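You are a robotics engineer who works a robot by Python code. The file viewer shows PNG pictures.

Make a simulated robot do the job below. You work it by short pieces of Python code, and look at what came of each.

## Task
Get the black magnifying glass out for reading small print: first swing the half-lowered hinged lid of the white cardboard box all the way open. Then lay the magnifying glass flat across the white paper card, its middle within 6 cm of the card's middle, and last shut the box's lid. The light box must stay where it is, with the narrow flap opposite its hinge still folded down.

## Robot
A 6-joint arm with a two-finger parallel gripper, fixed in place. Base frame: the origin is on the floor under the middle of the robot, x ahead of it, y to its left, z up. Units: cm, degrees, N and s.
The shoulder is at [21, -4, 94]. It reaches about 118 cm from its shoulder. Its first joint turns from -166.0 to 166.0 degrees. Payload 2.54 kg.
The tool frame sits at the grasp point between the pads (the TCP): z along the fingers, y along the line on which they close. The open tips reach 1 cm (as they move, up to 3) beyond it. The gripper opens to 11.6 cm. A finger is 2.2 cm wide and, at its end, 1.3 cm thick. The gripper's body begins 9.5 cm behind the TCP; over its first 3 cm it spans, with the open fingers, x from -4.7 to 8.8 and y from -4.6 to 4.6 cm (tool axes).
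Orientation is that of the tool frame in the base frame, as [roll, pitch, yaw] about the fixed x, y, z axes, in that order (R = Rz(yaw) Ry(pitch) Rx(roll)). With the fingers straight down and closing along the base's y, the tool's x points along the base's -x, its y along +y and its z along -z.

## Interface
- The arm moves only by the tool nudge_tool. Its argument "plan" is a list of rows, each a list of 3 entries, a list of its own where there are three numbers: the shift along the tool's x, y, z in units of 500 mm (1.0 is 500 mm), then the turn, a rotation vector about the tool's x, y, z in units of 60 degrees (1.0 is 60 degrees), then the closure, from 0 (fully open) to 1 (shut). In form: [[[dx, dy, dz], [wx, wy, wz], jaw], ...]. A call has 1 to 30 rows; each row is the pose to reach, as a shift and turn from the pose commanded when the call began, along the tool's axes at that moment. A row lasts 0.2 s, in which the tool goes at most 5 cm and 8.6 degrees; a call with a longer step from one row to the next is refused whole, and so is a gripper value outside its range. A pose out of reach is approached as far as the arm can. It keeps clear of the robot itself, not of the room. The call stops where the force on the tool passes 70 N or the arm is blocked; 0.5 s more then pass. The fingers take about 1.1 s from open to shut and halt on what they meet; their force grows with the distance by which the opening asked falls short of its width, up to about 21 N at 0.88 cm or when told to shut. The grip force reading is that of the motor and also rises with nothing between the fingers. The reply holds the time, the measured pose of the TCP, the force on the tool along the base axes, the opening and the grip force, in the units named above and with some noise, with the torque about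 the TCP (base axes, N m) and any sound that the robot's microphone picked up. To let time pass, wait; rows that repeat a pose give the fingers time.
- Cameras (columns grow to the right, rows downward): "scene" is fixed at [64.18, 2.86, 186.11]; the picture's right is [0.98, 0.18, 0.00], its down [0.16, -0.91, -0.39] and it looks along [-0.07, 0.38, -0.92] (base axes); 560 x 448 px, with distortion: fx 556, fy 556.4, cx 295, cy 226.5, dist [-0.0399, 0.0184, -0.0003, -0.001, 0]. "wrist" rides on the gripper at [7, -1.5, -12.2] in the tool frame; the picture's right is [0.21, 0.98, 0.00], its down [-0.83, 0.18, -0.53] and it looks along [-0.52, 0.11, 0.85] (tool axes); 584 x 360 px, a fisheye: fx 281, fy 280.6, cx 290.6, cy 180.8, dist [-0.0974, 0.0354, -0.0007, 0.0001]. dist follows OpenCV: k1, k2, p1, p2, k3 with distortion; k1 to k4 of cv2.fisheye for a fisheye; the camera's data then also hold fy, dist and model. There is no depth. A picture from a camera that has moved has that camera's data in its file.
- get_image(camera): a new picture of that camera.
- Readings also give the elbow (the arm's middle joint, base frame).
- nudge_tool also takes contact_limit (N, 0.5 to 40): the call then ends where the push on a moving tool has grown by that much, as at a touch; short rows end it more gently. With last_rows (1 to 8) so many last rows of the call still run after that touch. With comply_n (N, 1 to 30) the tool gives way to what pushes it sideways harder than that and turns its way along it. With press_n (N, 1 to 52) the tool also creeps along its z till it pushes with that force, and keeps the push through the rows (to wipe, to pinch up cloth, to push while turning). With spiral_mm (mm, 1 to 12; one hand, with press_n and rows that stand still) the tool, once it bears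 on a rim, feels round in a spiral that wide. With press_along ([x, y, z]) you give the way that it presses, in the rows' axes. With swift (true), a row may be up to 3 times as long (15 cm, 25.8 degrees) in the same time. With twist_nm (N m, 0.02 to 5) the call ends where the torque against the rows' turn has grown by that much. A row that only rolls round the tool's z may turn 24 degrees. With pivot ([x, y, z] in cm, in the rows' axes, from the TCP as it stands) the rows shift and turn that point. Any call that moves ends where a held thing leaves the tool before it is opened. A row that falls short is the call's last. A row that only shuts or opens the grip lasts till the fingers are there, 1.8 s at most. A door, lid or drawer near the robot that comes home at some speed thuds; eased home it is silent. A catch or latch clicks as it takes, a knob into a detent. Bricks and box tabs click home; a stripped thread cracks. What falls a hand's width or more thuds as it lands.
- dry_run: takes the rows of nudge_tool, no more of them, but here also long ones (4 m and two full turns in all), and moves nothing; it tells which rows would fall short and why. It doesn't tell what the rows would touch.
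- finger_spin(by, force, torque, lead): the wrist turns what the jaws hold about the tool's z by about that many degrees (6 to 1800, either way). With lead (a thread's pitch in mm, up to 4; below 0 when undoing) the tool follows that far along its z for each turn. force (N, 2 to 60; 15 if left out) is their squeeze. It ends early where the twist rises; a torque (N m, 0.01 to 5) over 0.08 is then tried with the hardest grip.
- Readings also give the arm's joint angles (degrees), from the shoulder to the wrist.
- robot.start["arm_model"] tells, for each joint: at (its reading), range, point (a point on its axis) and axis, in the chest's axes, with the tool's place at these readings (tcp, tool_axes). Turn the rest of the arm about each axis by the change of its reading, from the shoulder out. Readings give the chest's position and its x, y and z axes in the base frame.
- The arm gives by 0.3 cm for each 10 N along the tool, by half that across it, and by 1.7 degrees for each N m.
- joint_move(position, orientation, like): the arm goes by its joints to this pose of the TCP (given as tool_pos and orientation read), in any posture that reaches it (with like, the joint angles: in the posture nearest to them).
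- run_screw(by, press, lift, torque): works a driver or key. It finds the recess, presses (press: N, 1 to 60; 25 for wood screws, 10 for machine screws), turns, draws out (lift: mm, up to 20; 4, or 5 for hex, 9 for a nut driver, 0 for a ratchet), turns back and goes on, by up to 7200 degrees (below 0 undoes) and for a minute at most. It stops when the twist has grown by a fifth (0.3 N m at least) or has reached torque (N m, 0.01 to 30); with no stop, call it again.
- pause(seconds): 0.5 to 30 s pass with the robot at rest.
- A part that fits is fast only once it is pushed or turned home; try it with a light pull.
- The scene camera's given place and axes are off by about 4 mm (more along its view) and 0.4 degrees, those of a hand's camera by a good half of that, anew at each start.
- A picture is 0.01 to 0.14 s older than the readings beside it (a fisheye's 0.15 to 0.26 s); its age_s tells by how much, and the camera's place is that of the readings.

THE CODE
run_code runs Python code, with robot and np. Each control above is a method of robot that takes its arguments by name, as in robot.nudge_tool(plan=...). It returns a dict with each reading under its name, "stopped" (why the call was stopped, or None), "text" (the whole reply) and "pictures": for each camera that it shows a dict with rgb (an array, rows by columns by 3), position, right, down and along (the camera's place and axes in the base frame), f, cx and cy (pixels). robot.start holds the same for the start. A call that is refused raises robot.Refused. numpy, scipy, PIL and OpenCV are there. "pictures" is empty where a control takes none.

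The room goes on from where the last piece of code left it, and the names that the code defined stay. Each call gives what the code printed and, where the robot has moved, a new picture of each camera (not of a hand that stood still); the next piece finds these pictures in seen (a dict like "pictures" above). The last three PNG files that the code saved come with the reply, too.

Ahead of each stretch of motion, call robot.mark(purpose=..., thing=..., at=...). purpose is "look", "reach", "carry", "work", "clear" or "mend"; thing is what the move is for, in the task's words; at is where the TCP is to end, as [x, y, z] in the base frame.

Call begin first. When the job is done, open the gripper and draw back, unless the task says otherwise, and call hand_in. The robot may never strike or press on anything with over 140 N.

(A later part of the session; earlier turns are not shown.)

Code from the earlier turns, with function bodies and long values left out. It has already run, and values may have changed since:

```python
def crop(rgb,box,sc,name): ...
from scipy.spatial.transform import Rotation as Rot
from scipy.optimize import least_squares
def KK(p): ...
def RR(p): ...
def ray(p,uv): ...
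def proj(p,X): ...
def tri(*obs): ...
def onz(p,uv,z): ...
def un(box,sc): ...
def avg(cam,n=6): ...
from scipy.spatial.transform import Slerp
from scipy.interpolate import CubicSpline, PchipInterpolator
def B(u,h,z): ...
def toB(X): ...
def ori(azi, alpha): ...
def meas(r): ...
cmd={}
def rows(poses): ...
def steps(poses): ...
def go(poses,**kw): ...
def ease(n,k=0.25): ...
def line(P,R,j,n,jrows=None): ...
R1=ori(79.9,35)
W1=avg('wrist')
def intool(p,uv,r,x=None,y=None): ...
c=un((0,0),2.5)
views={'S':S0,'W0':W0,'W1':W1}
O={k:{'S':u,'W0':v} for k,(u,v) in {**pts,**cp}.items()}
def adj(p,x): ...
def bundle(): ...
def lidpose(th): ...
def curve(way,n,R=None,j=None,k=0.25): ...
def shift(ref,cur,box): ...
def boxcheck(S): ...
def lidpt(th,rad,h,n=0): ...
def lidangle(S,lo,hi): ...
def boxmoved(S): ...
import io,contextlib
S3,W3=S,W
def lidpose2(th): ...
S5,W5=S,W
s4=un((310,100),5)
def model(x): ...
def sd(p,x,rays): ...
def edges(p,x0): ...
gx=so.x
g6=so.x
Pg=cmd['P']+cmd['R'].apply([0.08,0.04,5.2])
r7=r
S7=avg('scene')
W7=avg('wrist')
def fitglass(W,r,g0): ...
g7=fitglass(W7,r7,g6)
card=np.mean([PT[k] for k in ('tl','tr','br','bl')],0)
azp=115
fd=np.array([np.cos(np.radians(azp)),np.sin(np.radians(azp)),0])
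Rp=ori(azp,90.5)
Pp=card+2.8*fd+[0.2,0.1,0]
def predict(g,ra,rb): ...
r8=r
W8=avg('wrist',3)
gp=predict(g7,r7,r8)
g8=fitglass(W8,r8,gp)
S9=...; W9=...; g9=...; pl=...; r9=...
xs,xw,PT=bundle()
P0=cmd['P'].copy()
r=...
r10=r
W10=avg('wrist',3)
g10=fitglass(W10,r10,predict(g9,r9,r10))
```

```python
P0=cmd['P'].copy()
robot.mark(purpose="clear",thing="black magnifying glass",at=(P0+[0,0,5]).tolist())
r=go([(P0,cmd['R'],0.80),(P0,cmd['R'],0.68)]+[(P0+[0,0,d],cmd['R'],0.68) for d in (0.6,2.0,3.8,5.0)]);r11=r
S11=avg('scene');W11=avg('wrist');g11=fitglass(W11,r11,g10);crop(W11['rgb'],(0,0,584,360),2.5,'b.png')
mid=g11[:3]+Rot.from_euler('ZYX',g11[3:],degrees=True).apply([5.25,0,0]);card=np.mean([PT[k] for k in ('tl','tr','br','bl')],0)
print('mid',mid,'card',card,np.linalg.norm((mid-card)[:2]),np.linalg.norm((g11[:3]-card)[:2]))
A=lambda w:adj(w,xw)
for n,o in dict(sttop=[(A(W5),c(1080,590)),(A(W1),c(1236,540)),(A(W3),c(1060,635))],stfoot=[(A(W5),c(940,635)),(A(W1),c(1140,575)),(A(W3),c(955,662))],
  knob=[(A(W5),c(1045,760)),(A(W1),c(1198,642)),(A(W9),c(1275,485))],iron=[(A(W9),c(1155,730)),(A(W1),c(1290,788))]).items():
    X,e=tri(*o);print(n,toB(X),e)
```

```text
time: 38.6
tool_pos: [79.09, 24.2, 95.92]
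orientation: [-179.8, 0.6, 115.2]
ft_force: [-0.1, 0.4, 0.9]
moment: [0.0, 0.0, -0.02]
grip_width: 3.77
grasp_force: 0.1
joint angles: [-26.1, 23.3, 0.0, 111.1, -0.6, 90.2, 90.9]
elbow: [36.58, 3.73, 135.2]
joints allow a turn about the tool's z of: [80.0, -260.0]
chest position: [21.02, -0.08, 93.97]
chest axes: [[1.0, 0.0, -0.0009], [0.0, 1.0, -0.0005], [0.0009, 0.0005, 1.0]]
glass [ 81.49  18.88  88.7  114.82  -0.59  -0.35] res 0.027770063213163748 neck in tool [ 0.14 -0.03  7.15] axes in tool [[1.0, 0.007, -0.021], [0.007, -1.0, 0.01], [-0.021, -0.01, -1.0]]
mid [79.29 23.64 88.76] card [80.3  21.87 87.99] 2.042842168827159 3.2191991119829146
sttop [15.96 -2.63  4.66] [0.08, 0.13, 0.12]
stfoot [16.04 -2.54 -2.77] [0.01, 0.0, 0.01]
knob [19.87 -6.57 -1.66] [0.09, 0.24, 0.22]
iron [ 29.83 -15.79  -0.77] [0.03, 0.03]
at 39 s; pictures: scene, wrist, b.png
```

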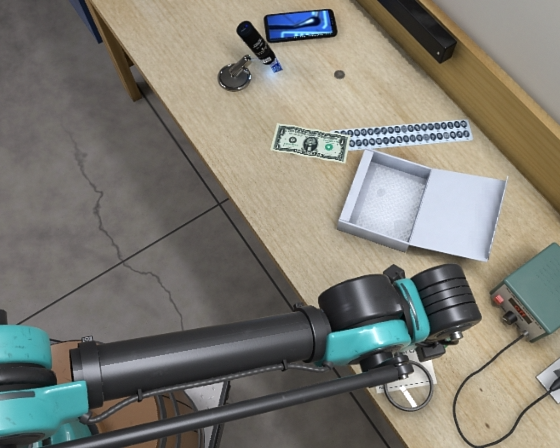

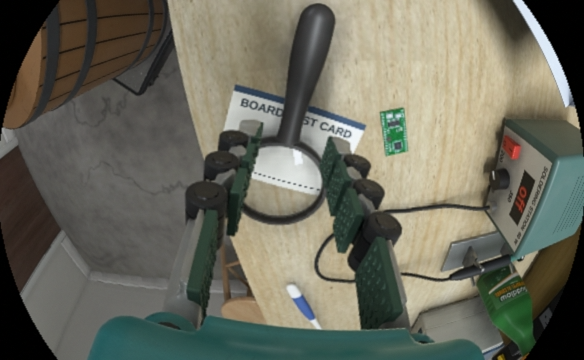

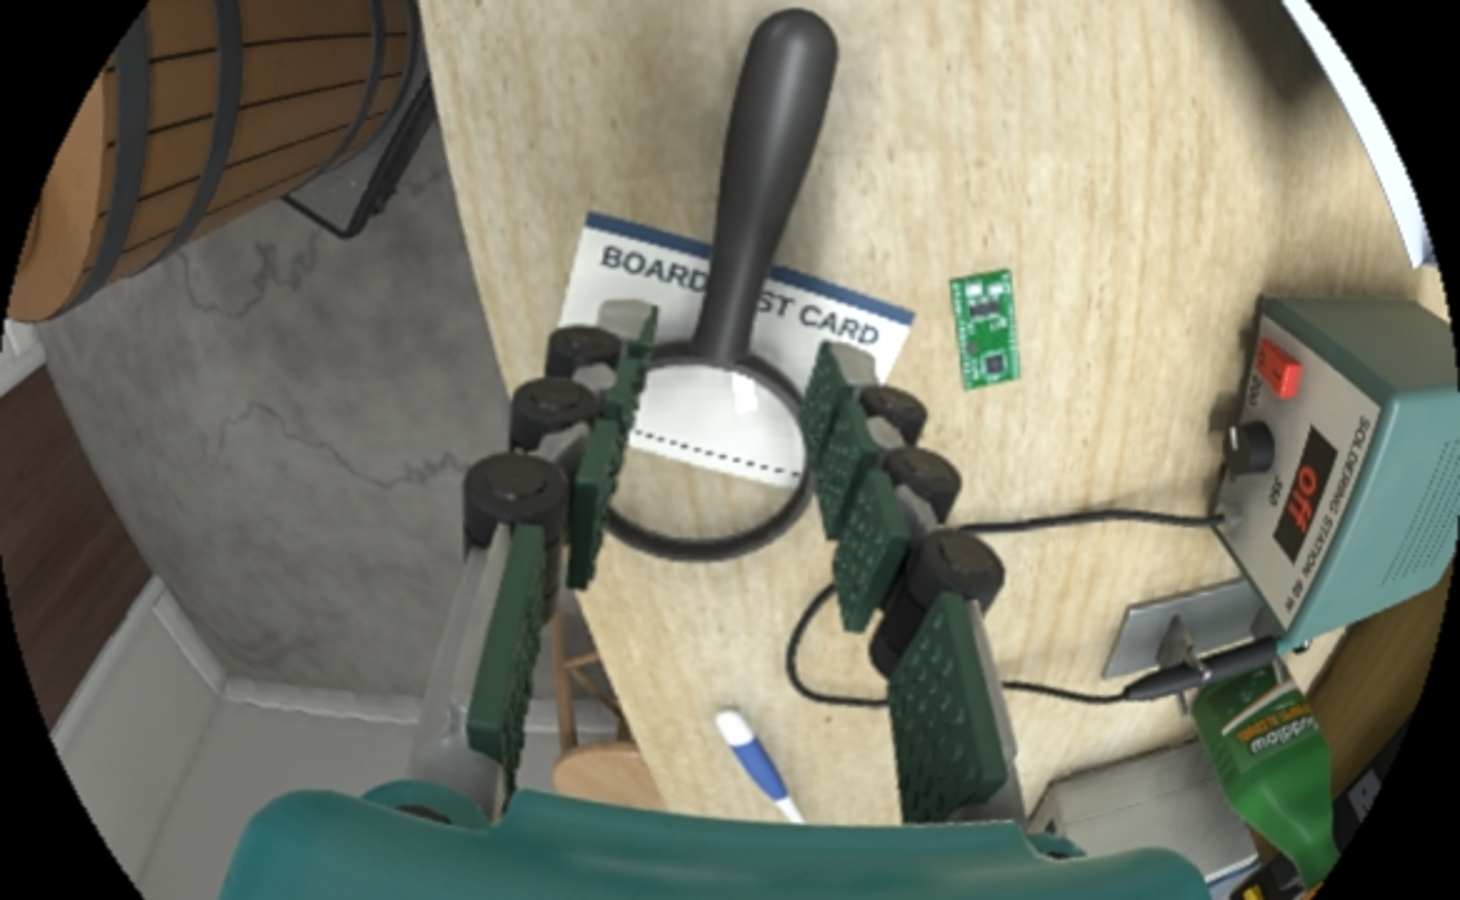

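```python
cc=[(-1.5,1.15),(-1.95,0.9),(-1.95,-0.2),(-1.2,-1.95)]
rho=PchipInterpolator([0,30,60,90,125,145,165],[10.3,11.6,12.3,12.2,12.5,12.0,11.3])
def closepose(th):
    t=np.radians(th);rad=np.array([-np.cos(t),np.sin(t)]);n=np.array([np.sin(t),np.cos(t)])
    q=float(rho(max(th,0)))*rad+(max(-n@np.array(k) for k in cc)+0.1)*n;return np.array([q[0],0.3,q[1]])
for t in (165,150,135,120,105,90,60,30,10,0): print(t,closepose(t))
way=[B(8.0,-11,3.2),B(11.1,-4.5,0.8),B(11.5,-1.5,-0.1),B(11.5,0.2,0.0),B(*closepose(165)),B(*closepose(157)),B(*closepose(148))]
Wp=np.array([cmd['P']]+way);sp=PchipInterpolator([-1,0,6,11,13,15,17,19,22,23],np.r_[Wp[:1],Wp,Wp[-1:]])
sl=Slerp([0,1],Rot.concatenate([cmd['R'],R1]));er=np.r_[ease(11),np.ones(11)]
pl=[(sp(i+1),sl(min(1,er[i])),min(1,0.68+0.32*(i+1)/5)) for i in range(22)];print(steps(pl))
for P,R,j in pl: print(toB(P),toB(P+R.apply([0,0,2.4])))
d=robot.dry_run(plan=rows(pl))['text'];print(d)
if 'every row' in d:
    robot.mark(purpose="reach",thing="hinged lid of the white cardboard box",at=pl[14][0].tolist())
    r=go(pl[:15]);r12=r
    S12=avg('scene',3);W12=avg('wrist',3);boxcheck(S12)
    crop(W12['rgb'],(0,0,584,360),2.5,'b.png');crop(S12['rgb'],(320,130,520,330),5,'a.png')
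```

```text
165 [11.33  0.3   1.38]
150 [11.19  0.3   4.32]
135 [10.21  0.3   7.22]
120 [8.18 0.3  9.69]
105 [ 5.33  0.3  11.32]
90 [ 2.05  0.3  12.2 ]
60 [-4.32  0.3  11.71]
30 [-8.85  0.3   7.87]
10 [-10.26   0.3    4.07]
0 [-10.3    0.3    2.05]
(np.float64(1.8587477264619665), np.float64(7.857495930530941))
[  4.16 -18.12   3.69] [  4.16 -18.09   1.29]
[  4.72 -17.12   3.64] [  4.67 -16.94   1.25]
[  5.49 -15.7    3.57] [  5.39 -15.28   1.21]
[  6.38 -14.08   3.46] [  6.23 -13.38   1.17]
[  7.25 -12.44   3.34] [  7.08 -11.47   1.15]
[  8.  -11.    3.2] [ 7.83 -9.78  1.14]
[ 8.68 -9.73  2.93] [ 8.53 -8.27  1.03]
[ 9.4  -8.46  2.47] [ 9.29 -6.79  0.75]
[10.08 -7.18  1.91] [10.02 -5.33  0.37]
[10.67 -5.86  1.32] [10.65 -3.93 -0.09]
[11.1 -4.5  0.8] [11.1  -2.53 -0.58]
[11.37 -2.92  0.23] [11.37 -0.96 -1.14]
[11.5 -1.5 -0.1] [11.5   0.47 -1.48]
[11.51 -0.41 -0.07] [11.51  1.56 -1.45]
[11.5  0.2  0. ] [11.5   2.17 -1.38]
[11.41  0.28  0.53] [11.41  2.25 -0.85]
[11.33  0.3   1.38] [11.33  2.27  0.  ]
[11.35  0.3   2.17] [11.35  2.27  0.79]
[11.36  0.3   2.93] [11.36  2.27  1.55]
[11.3   0.3   3.69] [11.3   2.27  2.31]
[11.17  0.3   4.39] [11.17  2.27  3.02]
[11.1  0.3  4.7] [11.1   2.27  3.33]
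every row is in reach
time: 41.8
tool_pos: [89.7, 41.33, 92.31]
orientation: [179.9, -54.9, 80.2]
ft_force: [0.3, 0.2, -0.4]
moment: [0.0, 0.05, 0.0]
grip_width: 0.0
grasp_force: 16.8
joint angles: [-21.4, 38.1, 0.0, 124.7, 50.5, 64.9, 109.1]
elbow: [46.88, 6.1, 129.07]
joints allow a turn about the tool's z of: [60.0, -280.0]
chest position: [21.03, -0.07, 93.97]
chest axes: [[1.0, -0.0001, -0.001], [0.0001, 1.0, -0.0007], [0.001, 0.0007, 1.0]]
box shift px (array([ 0.03, -0.  ]), 0.999) (array([-0.01, -0.07]), 0.999)
at 42 s; pictures: scene, wrist, b.png, a.png
```

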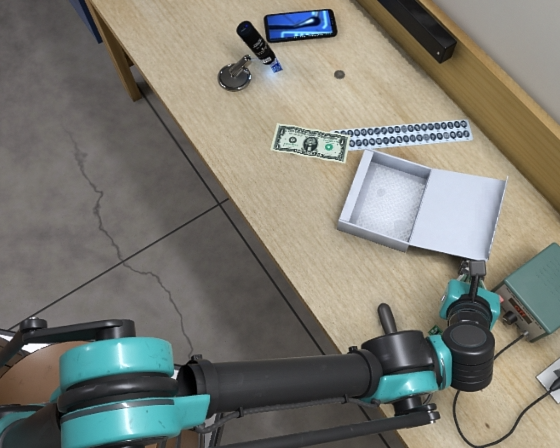

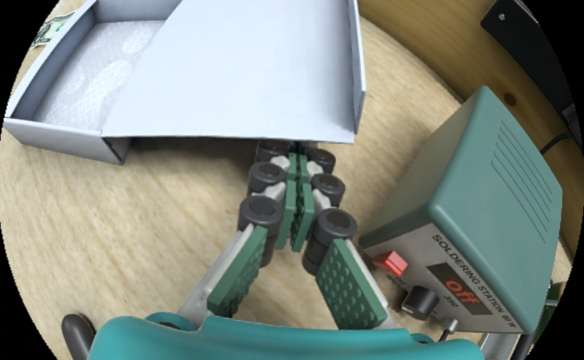

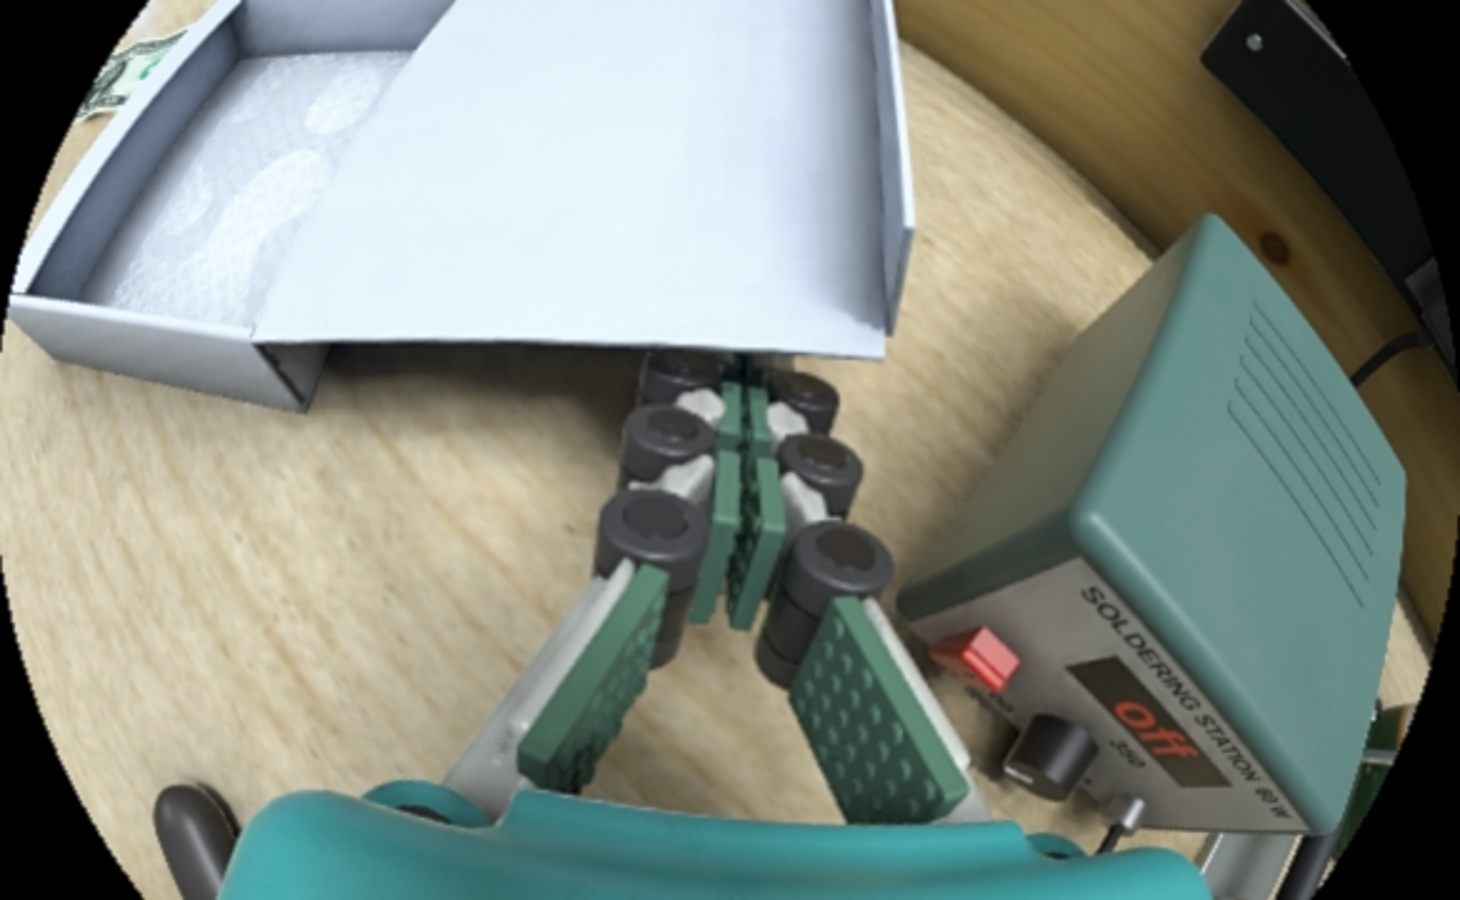

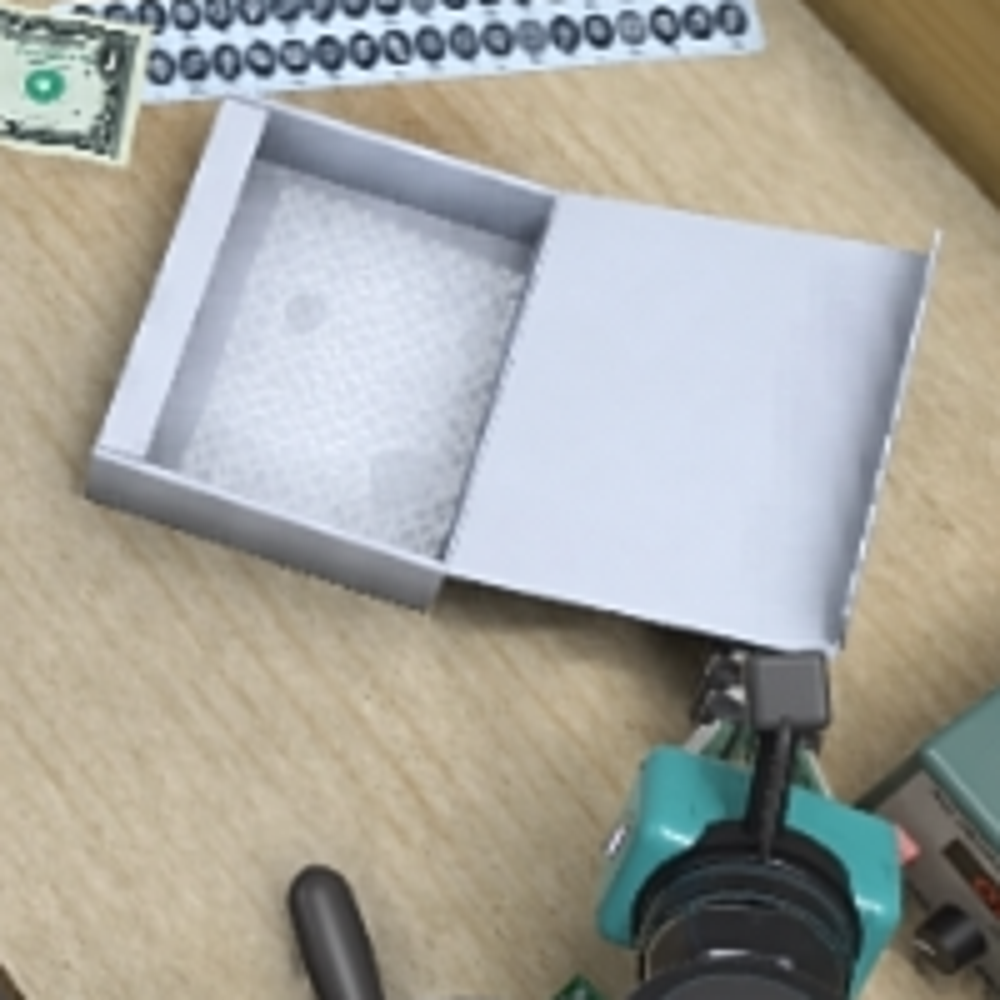

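```python
def arc(t0,t1,n):
    return curve([B(*closepose(t)) for t in np.linspace(t0,t1,max(3,int(abs(t1-t0)/5)))],n,k=0.2)
for t0,t1,n in ((165,140,7),(136,120,4)):
    pl=arc(t0,t1,n)
    robot.mark(purpose="work",thing="hinged lid of the white cardboard box",at=pl[-1][0].tolist())
    with contextlib.redirect_stdout(io.StringIO()): r=go(pl)
    S=avg('scene',3);m=boxmoved(S);print(t1,r['time'],r['ft_force'],r['stopped'],lidangle(S,t1-15,t1+15),m)
    if m>1: break
W=avg('wrist',3);boxcheck(S)
crop(S['rgb'],(310,100,510,300),5,'a.png');crop(W['rgb'],(0,0,584,360),2.5,'b.png')
```

```text
140 43.7 [0.2, 0.5, -0.4] None (np.float64(10.898266823566246), np.float64(141.25)) 1.708800749063506
box shift px (array([1.64, 0.48]), 0.997) (array([ 0.29, -0.06]), 0.998)
at 44 s; pictures: scene, wrist, a.png, b.png
```

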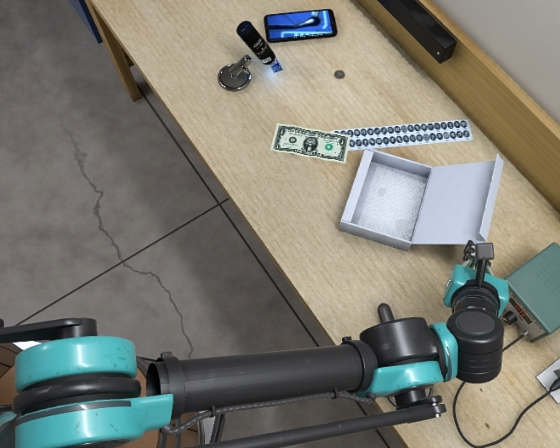

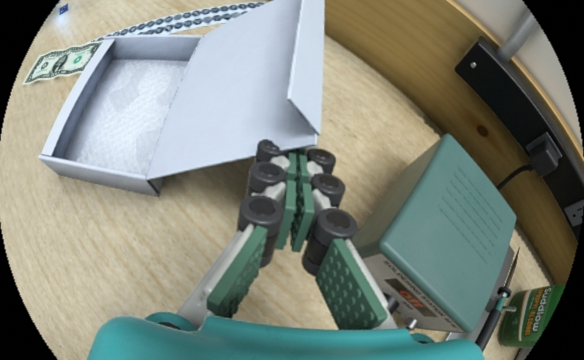

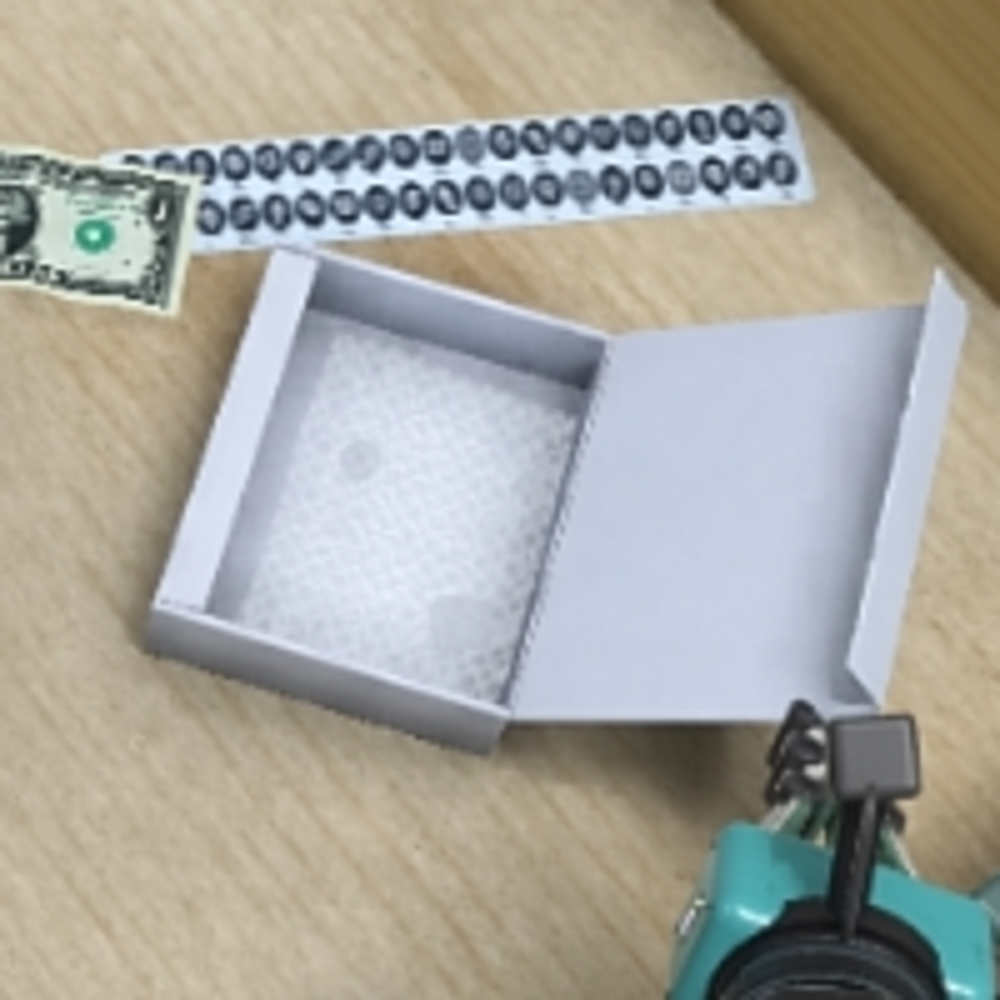

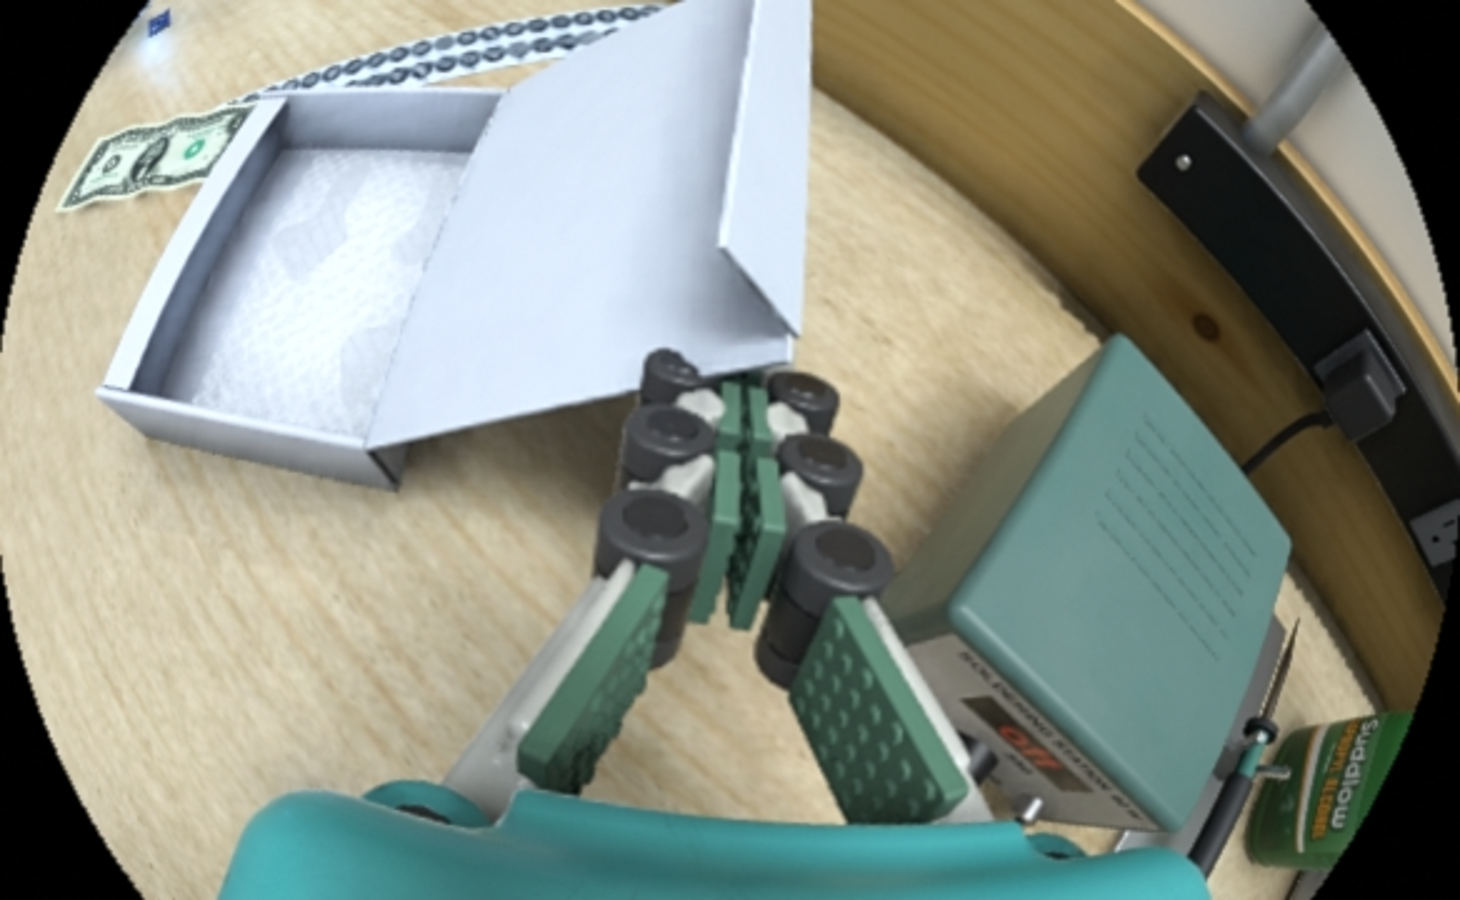

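```python
S13,W13,r13=S,W,r
Sa=adj(S13,xs);Wa=adj(W13,xw)
for n,a_,b_ in (('ftn',(152,603),(97,393)),('htn',(509,719),(368,449)),('hbn',(492,754),(396,490)),('htf',(615,338),(510,89)),('ftf',(276,250),(261,93)),('otn',(878,719),(792,364)),('lip',(846,665),(721,246))):
    X,e=tri((Sa,s4(*a_)),(Wa,c(*b_)));print(n,toB(X),e)
print('before');Sb=adj(S9,xs);Wb=adj(W12,xw)
for n,a_,b_ in (('ftn',(144,600),(8,294)),('htn',(495,720),(252,343)),('hbn',(477,762),(304,412)),('otn',(887,808),(884,360))):
    X,e=tri((Sb,s4(*a_)),(Wb,c(*b_)));print(n,toB(X),e)
print(toB(meas(r13)[0]),toB(cmd['P']))
d=np.abs(S13['rgb'].astype(int)-S9['rgb'].astype(int))*4
crop(np.clip(d,0,255),(310,100,510,300),5,'a.png');crop(W13['rgb'],(230,110,350,200),9,'b.png')
```

```text
ftn [-13.24   0.17  -0.2 ] [0.05, 0.05]
htn [ 0.36  0.52 -0.39] [0.07, 0.07]
hbn [ 0.41  0.38 -3.75] [0.01, 0.01]
htf [-0.08 16.93  0.05] [0.11, 0.11]
ftf [-13.44  16.1    0.16] [0.25, 0.25]
otn [11.21  0.99  8.11] [0.02, 0.02]
lip [ 9.36  1.26 10.61] [0.07, 0.07]
before
ftn [-13.59   0.6   -0.8 ] [0.2, 0.2]
htn [-0.09  0.25 -0.38] [0.02, 0.02]
hbn [-0.    0.09 -4.09] [0.08, 0.08]
otn [13.26  0.29  3.29] [0.03, 0.03]
[10.45  0.41  6.28] [10.63  0.3   6.25]
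at 44 s; pictures: a.png, b.png
```

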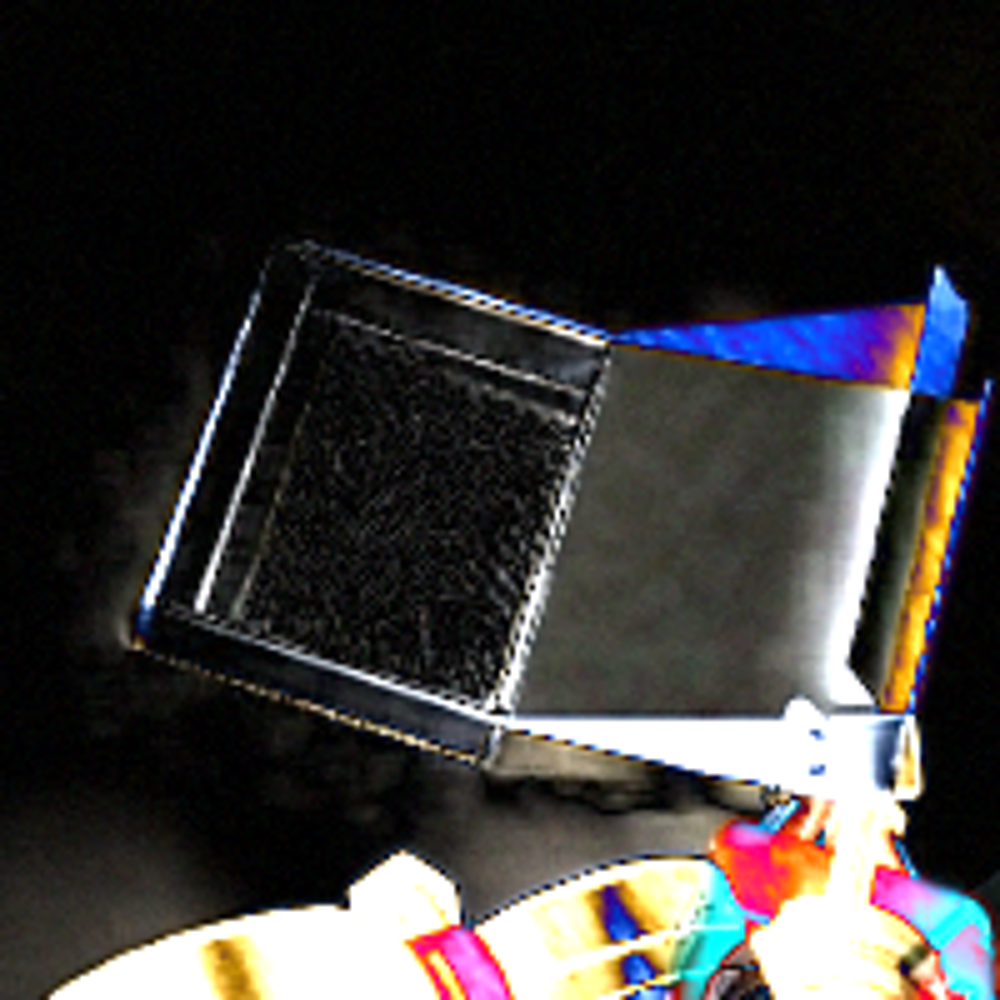

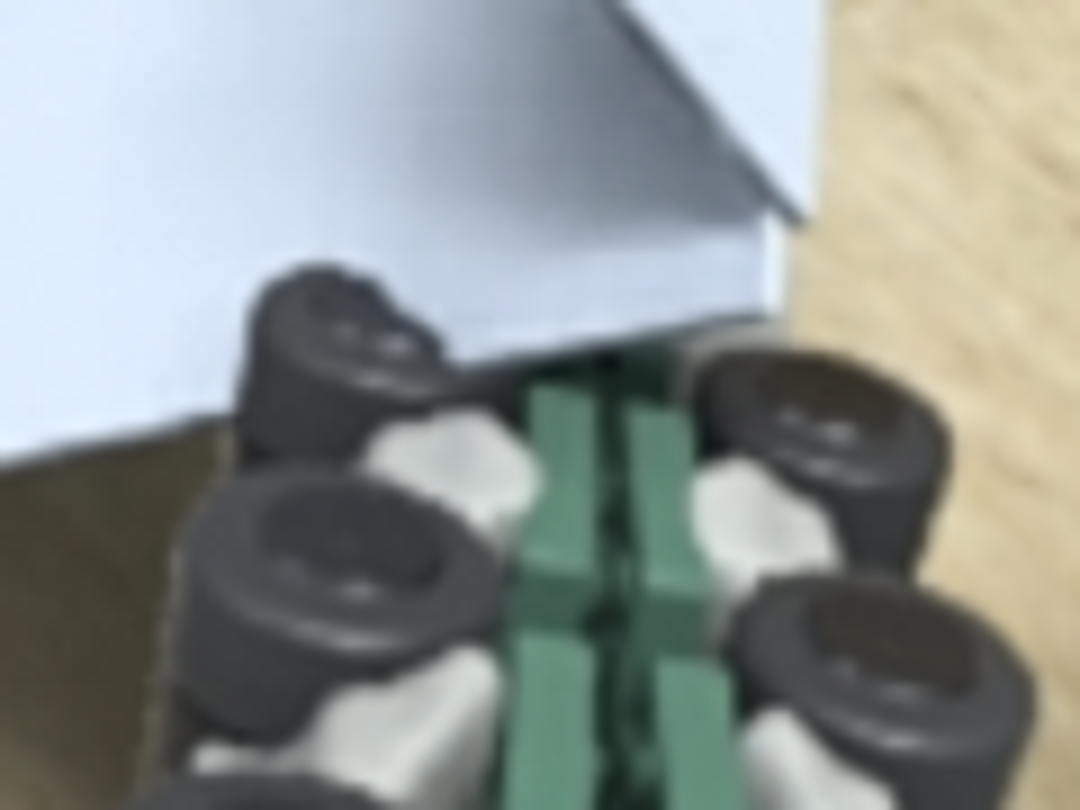

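```python
def cp2(th):
    t=np.radians(th);return np.array([0.3-11.5*np.cos(t)+1.38,0.3,-0.1+11.5*np.sin(t)-0.9])
print(cp2(141),toB(cmd['P']))
for t0,t1,n in ((137,120,5),(116,98,5)):
    pl=curve([B(*cp2(t)) for t in np.linspace(t0,t1,5)],n,k=0.2)
    robot.mark(purpose="work",thing="hinged lid of the white cardboard box",at=pl[-1][0].tolist())
    with contextlib.redirect_stdout(io.StringIO()): r=go(pl)
    S=avg('scene',3);m=boxmoved(S);print(t1,r['time'],r['ft_force'],r['stopped'],lidangle(S,t1-15,t1+15),m);boxcheck(S)
    if m>2.5: break
W=avg('wrist',3)
crop(S['rgb'],(310,100,510,300),5,'a.png');crop(W['rgb'],(0,0,584,360),2.5,'b.png')
```

```text
[10.62  0.3   6.24] [10.63  0.3   6.25]
120 45.0 [-0.4, -0.1, -0.2] None (np.float64(10.91172273025714), np.float64(119.25)) 1.3511846653955186
box shift px (array([ 0.64, -1.19]), 0.997) (array([-1.35,  0.05]), 0.998)
98 46.4 [0.8, 0.2, -0.8] None (np.float64(10.9173267190412), np.float64(96.75)) 3.030528006800135
box shift px (array([-0.65, -2.96]), 0.997) (array([-2.79,  0.13]), 0.996)
at 46 s; pictures: scene, wrist, a.png, b.png
```

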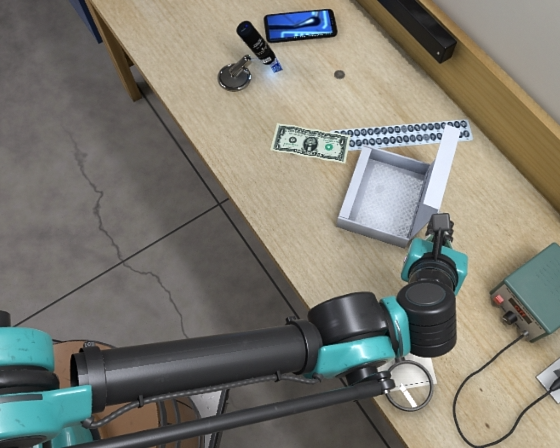

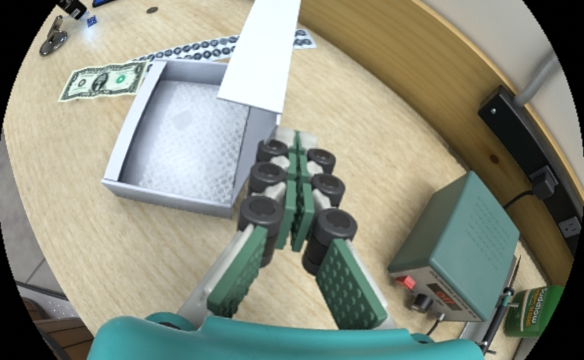

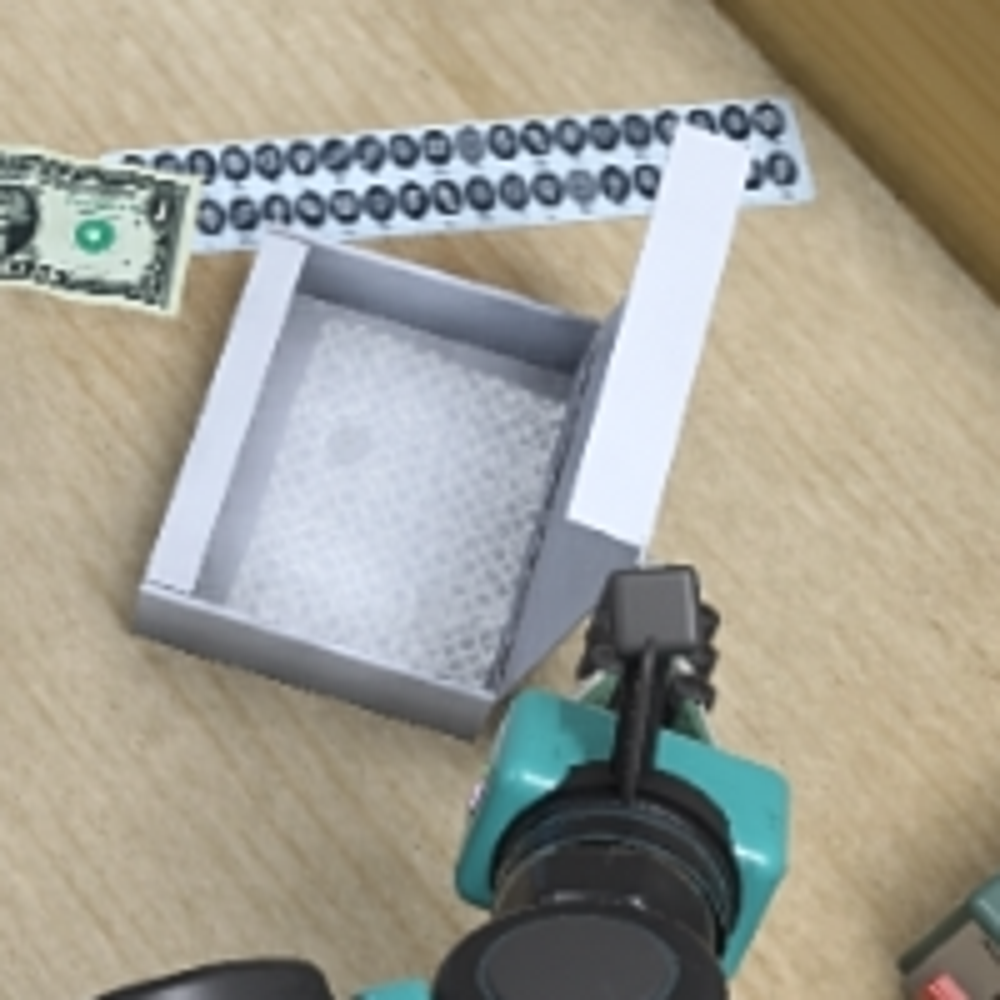

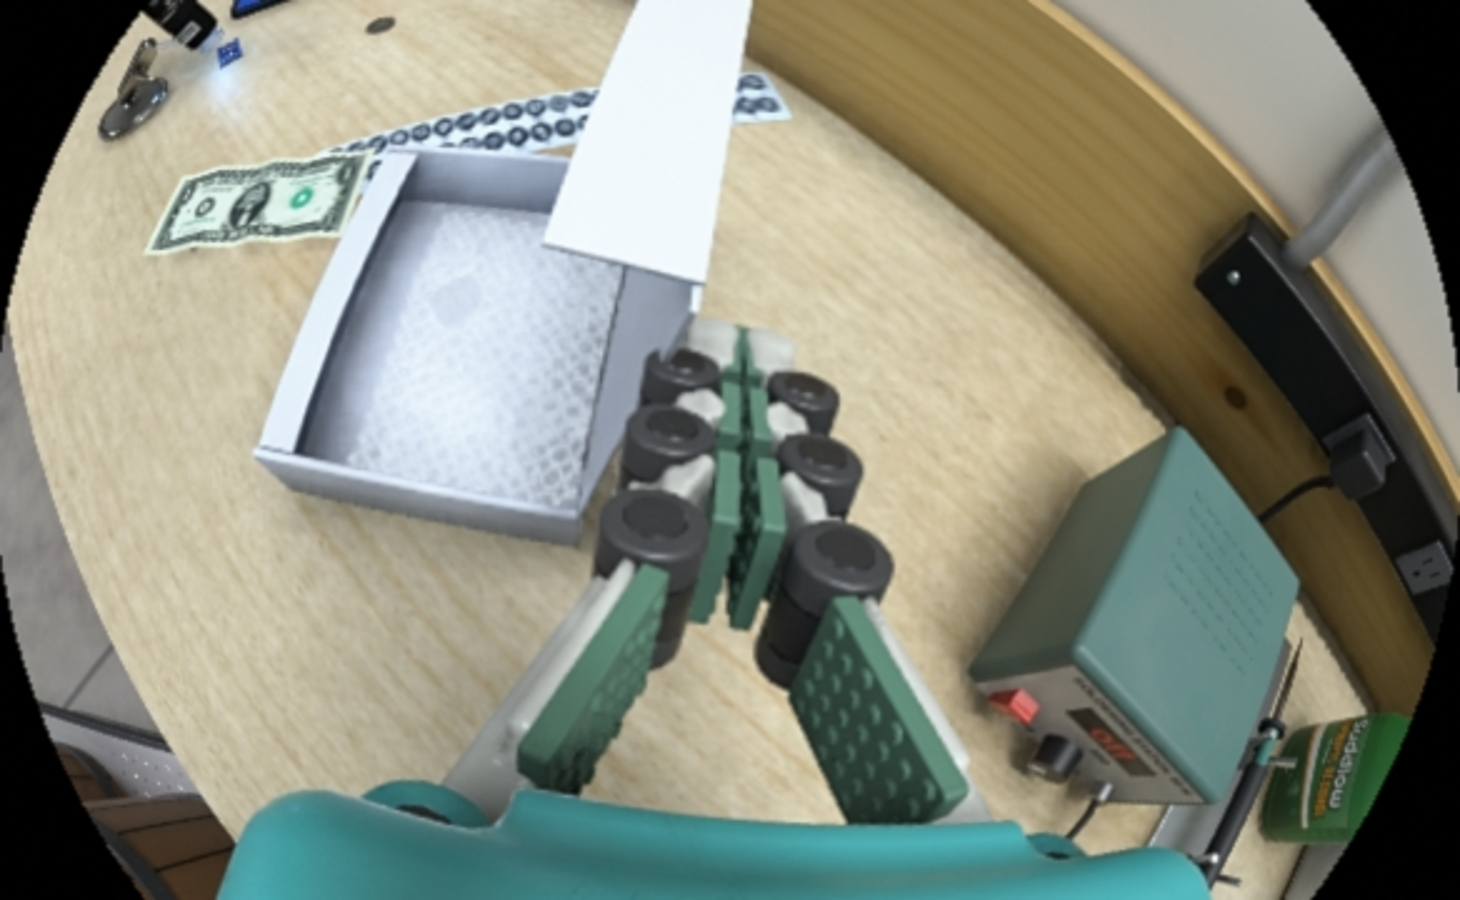

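```python
S14,W14,r14=S,W,r
Sa=adj(S14,xs);Wa=adj(W14,xw)
for n,a_,b_ in (('ftn',(138,584),(254,452)),('htn',(494,697),(579,515)),('hbn',(476,740),(580,545)),('ftf',(263,232),(387,152)),('lip',(567,517),(543,245)),('lipc',(646,548),(706,284))):
    X,e=tri((Sa,s4(*a_)),(Wa,c(*b_)));print(n,toB(X),e)
for n,a_,b_ in (('ftn',(144,600),(138,584)),('htn',(495,720),(494,697)),('ftf',(274,250),(263,232))):
    print(n,toB(onz(Sa,s4(*a_),92.25)),toB(onz(Sa,s4(*b_),92.25)))
print(toB(meas(r14)[0]),toB(cmd['P']))
```

```text
ftn [-13.96   0.59   0.06] [0.05, 0.05]
htn [-0.45  0.89  0.13] [0.05, 0.05]
hbn [-0.42  0.68 -3.51] [0.14, 0.14]
ftf [-14.25  16.55   0.01] [0.04, 0.04]
lip [-0.89  1.28 14.04] [0.01, 0.01]
lipc [ 1.83  1.43 13.49] [0.02, 0.02]
ftn [-13.54   0.06  -0.05] [-13.95   0.59  -0.05]
htn [-0.12  0.08 -0.05] [-0.4   0.93 -0.05]
ftf [-13.62  15.92  -0.05] [-14.27  16.54  -0.05]
[ 3.07  0.36 10.4 ] [ 3.28  0.3  10.39]
at 46 s; pictures: none, as the robot has not moved
```

```python
def cp3(th):
    t=np.radians(th);rr=np.interp(th,[0,20,90],[11.4,11.5,12.2])
    return np.array([-0.6-rr*np.cos(t)+0.1*np.sin(t)+1.25,np.interp(th,[20,90],[6.8,7.5]),-0.05+rr*np.sin(t)+0.1*np.cos(t)+1.95])
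way=[B(4.0,1.0,11.1),B(4.4,4.5,13.2),B(3.8,7.2,14.0)]+[B(*cp3(t)) for t in (97,90,82,74)]
pl=curve(way,14,k=0.2);print(steps(pl))
robot.mark(purpose="work",thing="hinged lid of the white cardboard box",at=B(*cp3(18)).tolist())
with contextlib.redirect_stdout(io.StringIO()): r=go(pl)
S=avg('scene',3);boxcheck(S);m=boxmoved(S);print(r['stopped'],m)
if m<4 and not r['stopped']:
    pl=curve([B(*cp3(t)) for t in np.linspace(68,18,9)],11,k=0.25)
    r=go(pl);S=avg('scene',3)
W=avg('wrist',3)
crop(S['rgb'],(290,100,490,300),5,'a.png');crop(W['rgb'],(0,0,584,360),2.5,'b.png')
```

```text
(np.float64(1.4831850312518846), np.float64(0.0))
box shift px (array([ 0.38, -5.41]), 0.974) (array([-2.75,  0.08]), 0.998)
None 5.423329235810786
at 49 s; pictures: scene, wrist, a.png, b.png
```

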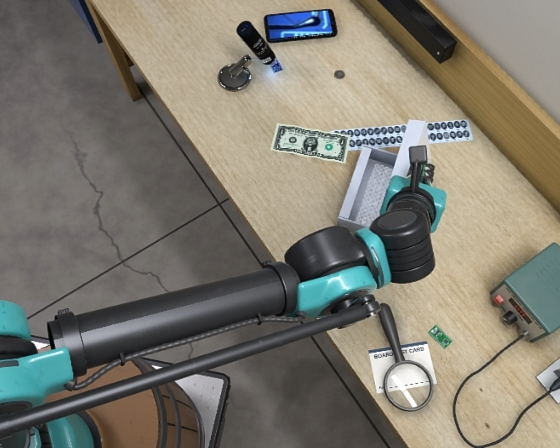

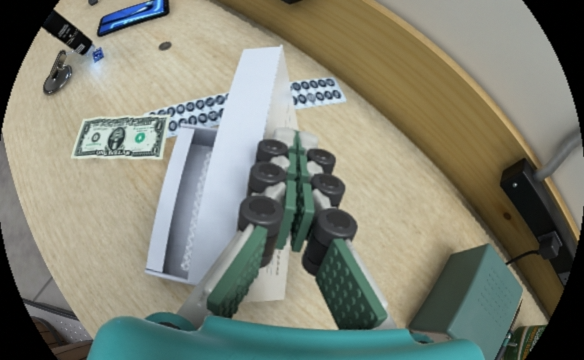

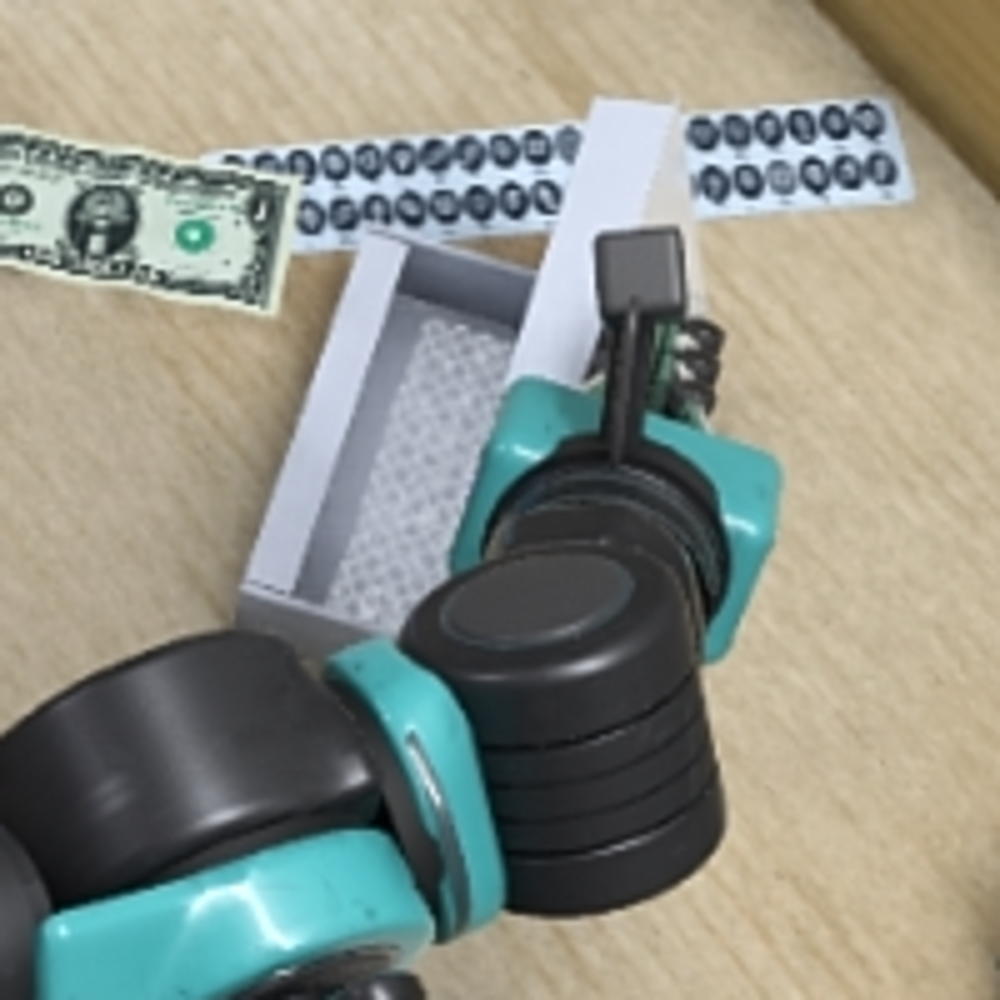

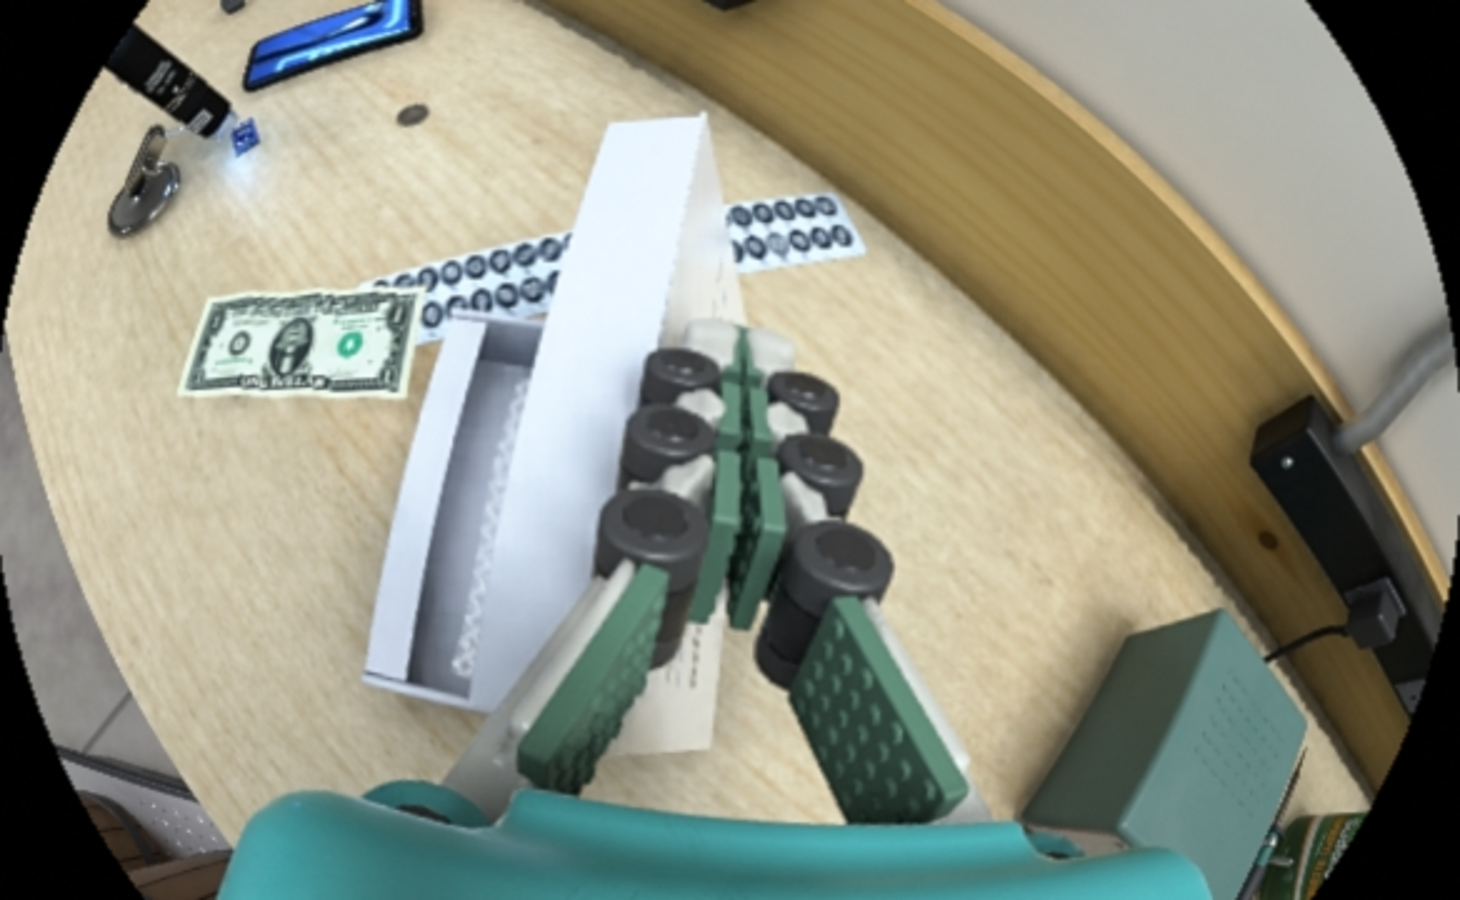

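```python
pl=curve([B(*cp3(t)) for t in np.linspace(68,18,9)],11,k=0.25)
robot.mark(purpose="work",thing="hinged lid of the white cardboard box",at=pl[-1][0].tolist())
r=go(pl);S=avg('scene',3);W=avg('wrist',3)
crop(S['rgb'],(290,100,490,300),5,'a.png');crop(W['rgb'],(0,0,584,360),2.5,'b.png')
```

```text
time: 52.1
tool_pos: [69.14, 51.37, 97.84]
orientation: [180.0, -54.9, 80.2]
ft_force: [0.0, -0.5, 0.4]
moment: [0.0, 0.0, -0.03]
grip_width: 0.0
grasp_force: 16.7
joint angles: [-38.6, 20.4, 0.0, 126.8, 43.4, 52.2, 122.8]
elbow: [33.21, 5.7, 135.74]
joints allow a turn about the tool's z of: [50.0, -290.0]
chest position: [21.01, -0.05, 93.97]
chest axes: [[1.0, 0.0, -0.0008], [0.0, 1.0, -0.0008], [0.0008, 0.0008, 1.0]]
at 52 s; pictures: scene, wrist, a.png, b.png
```

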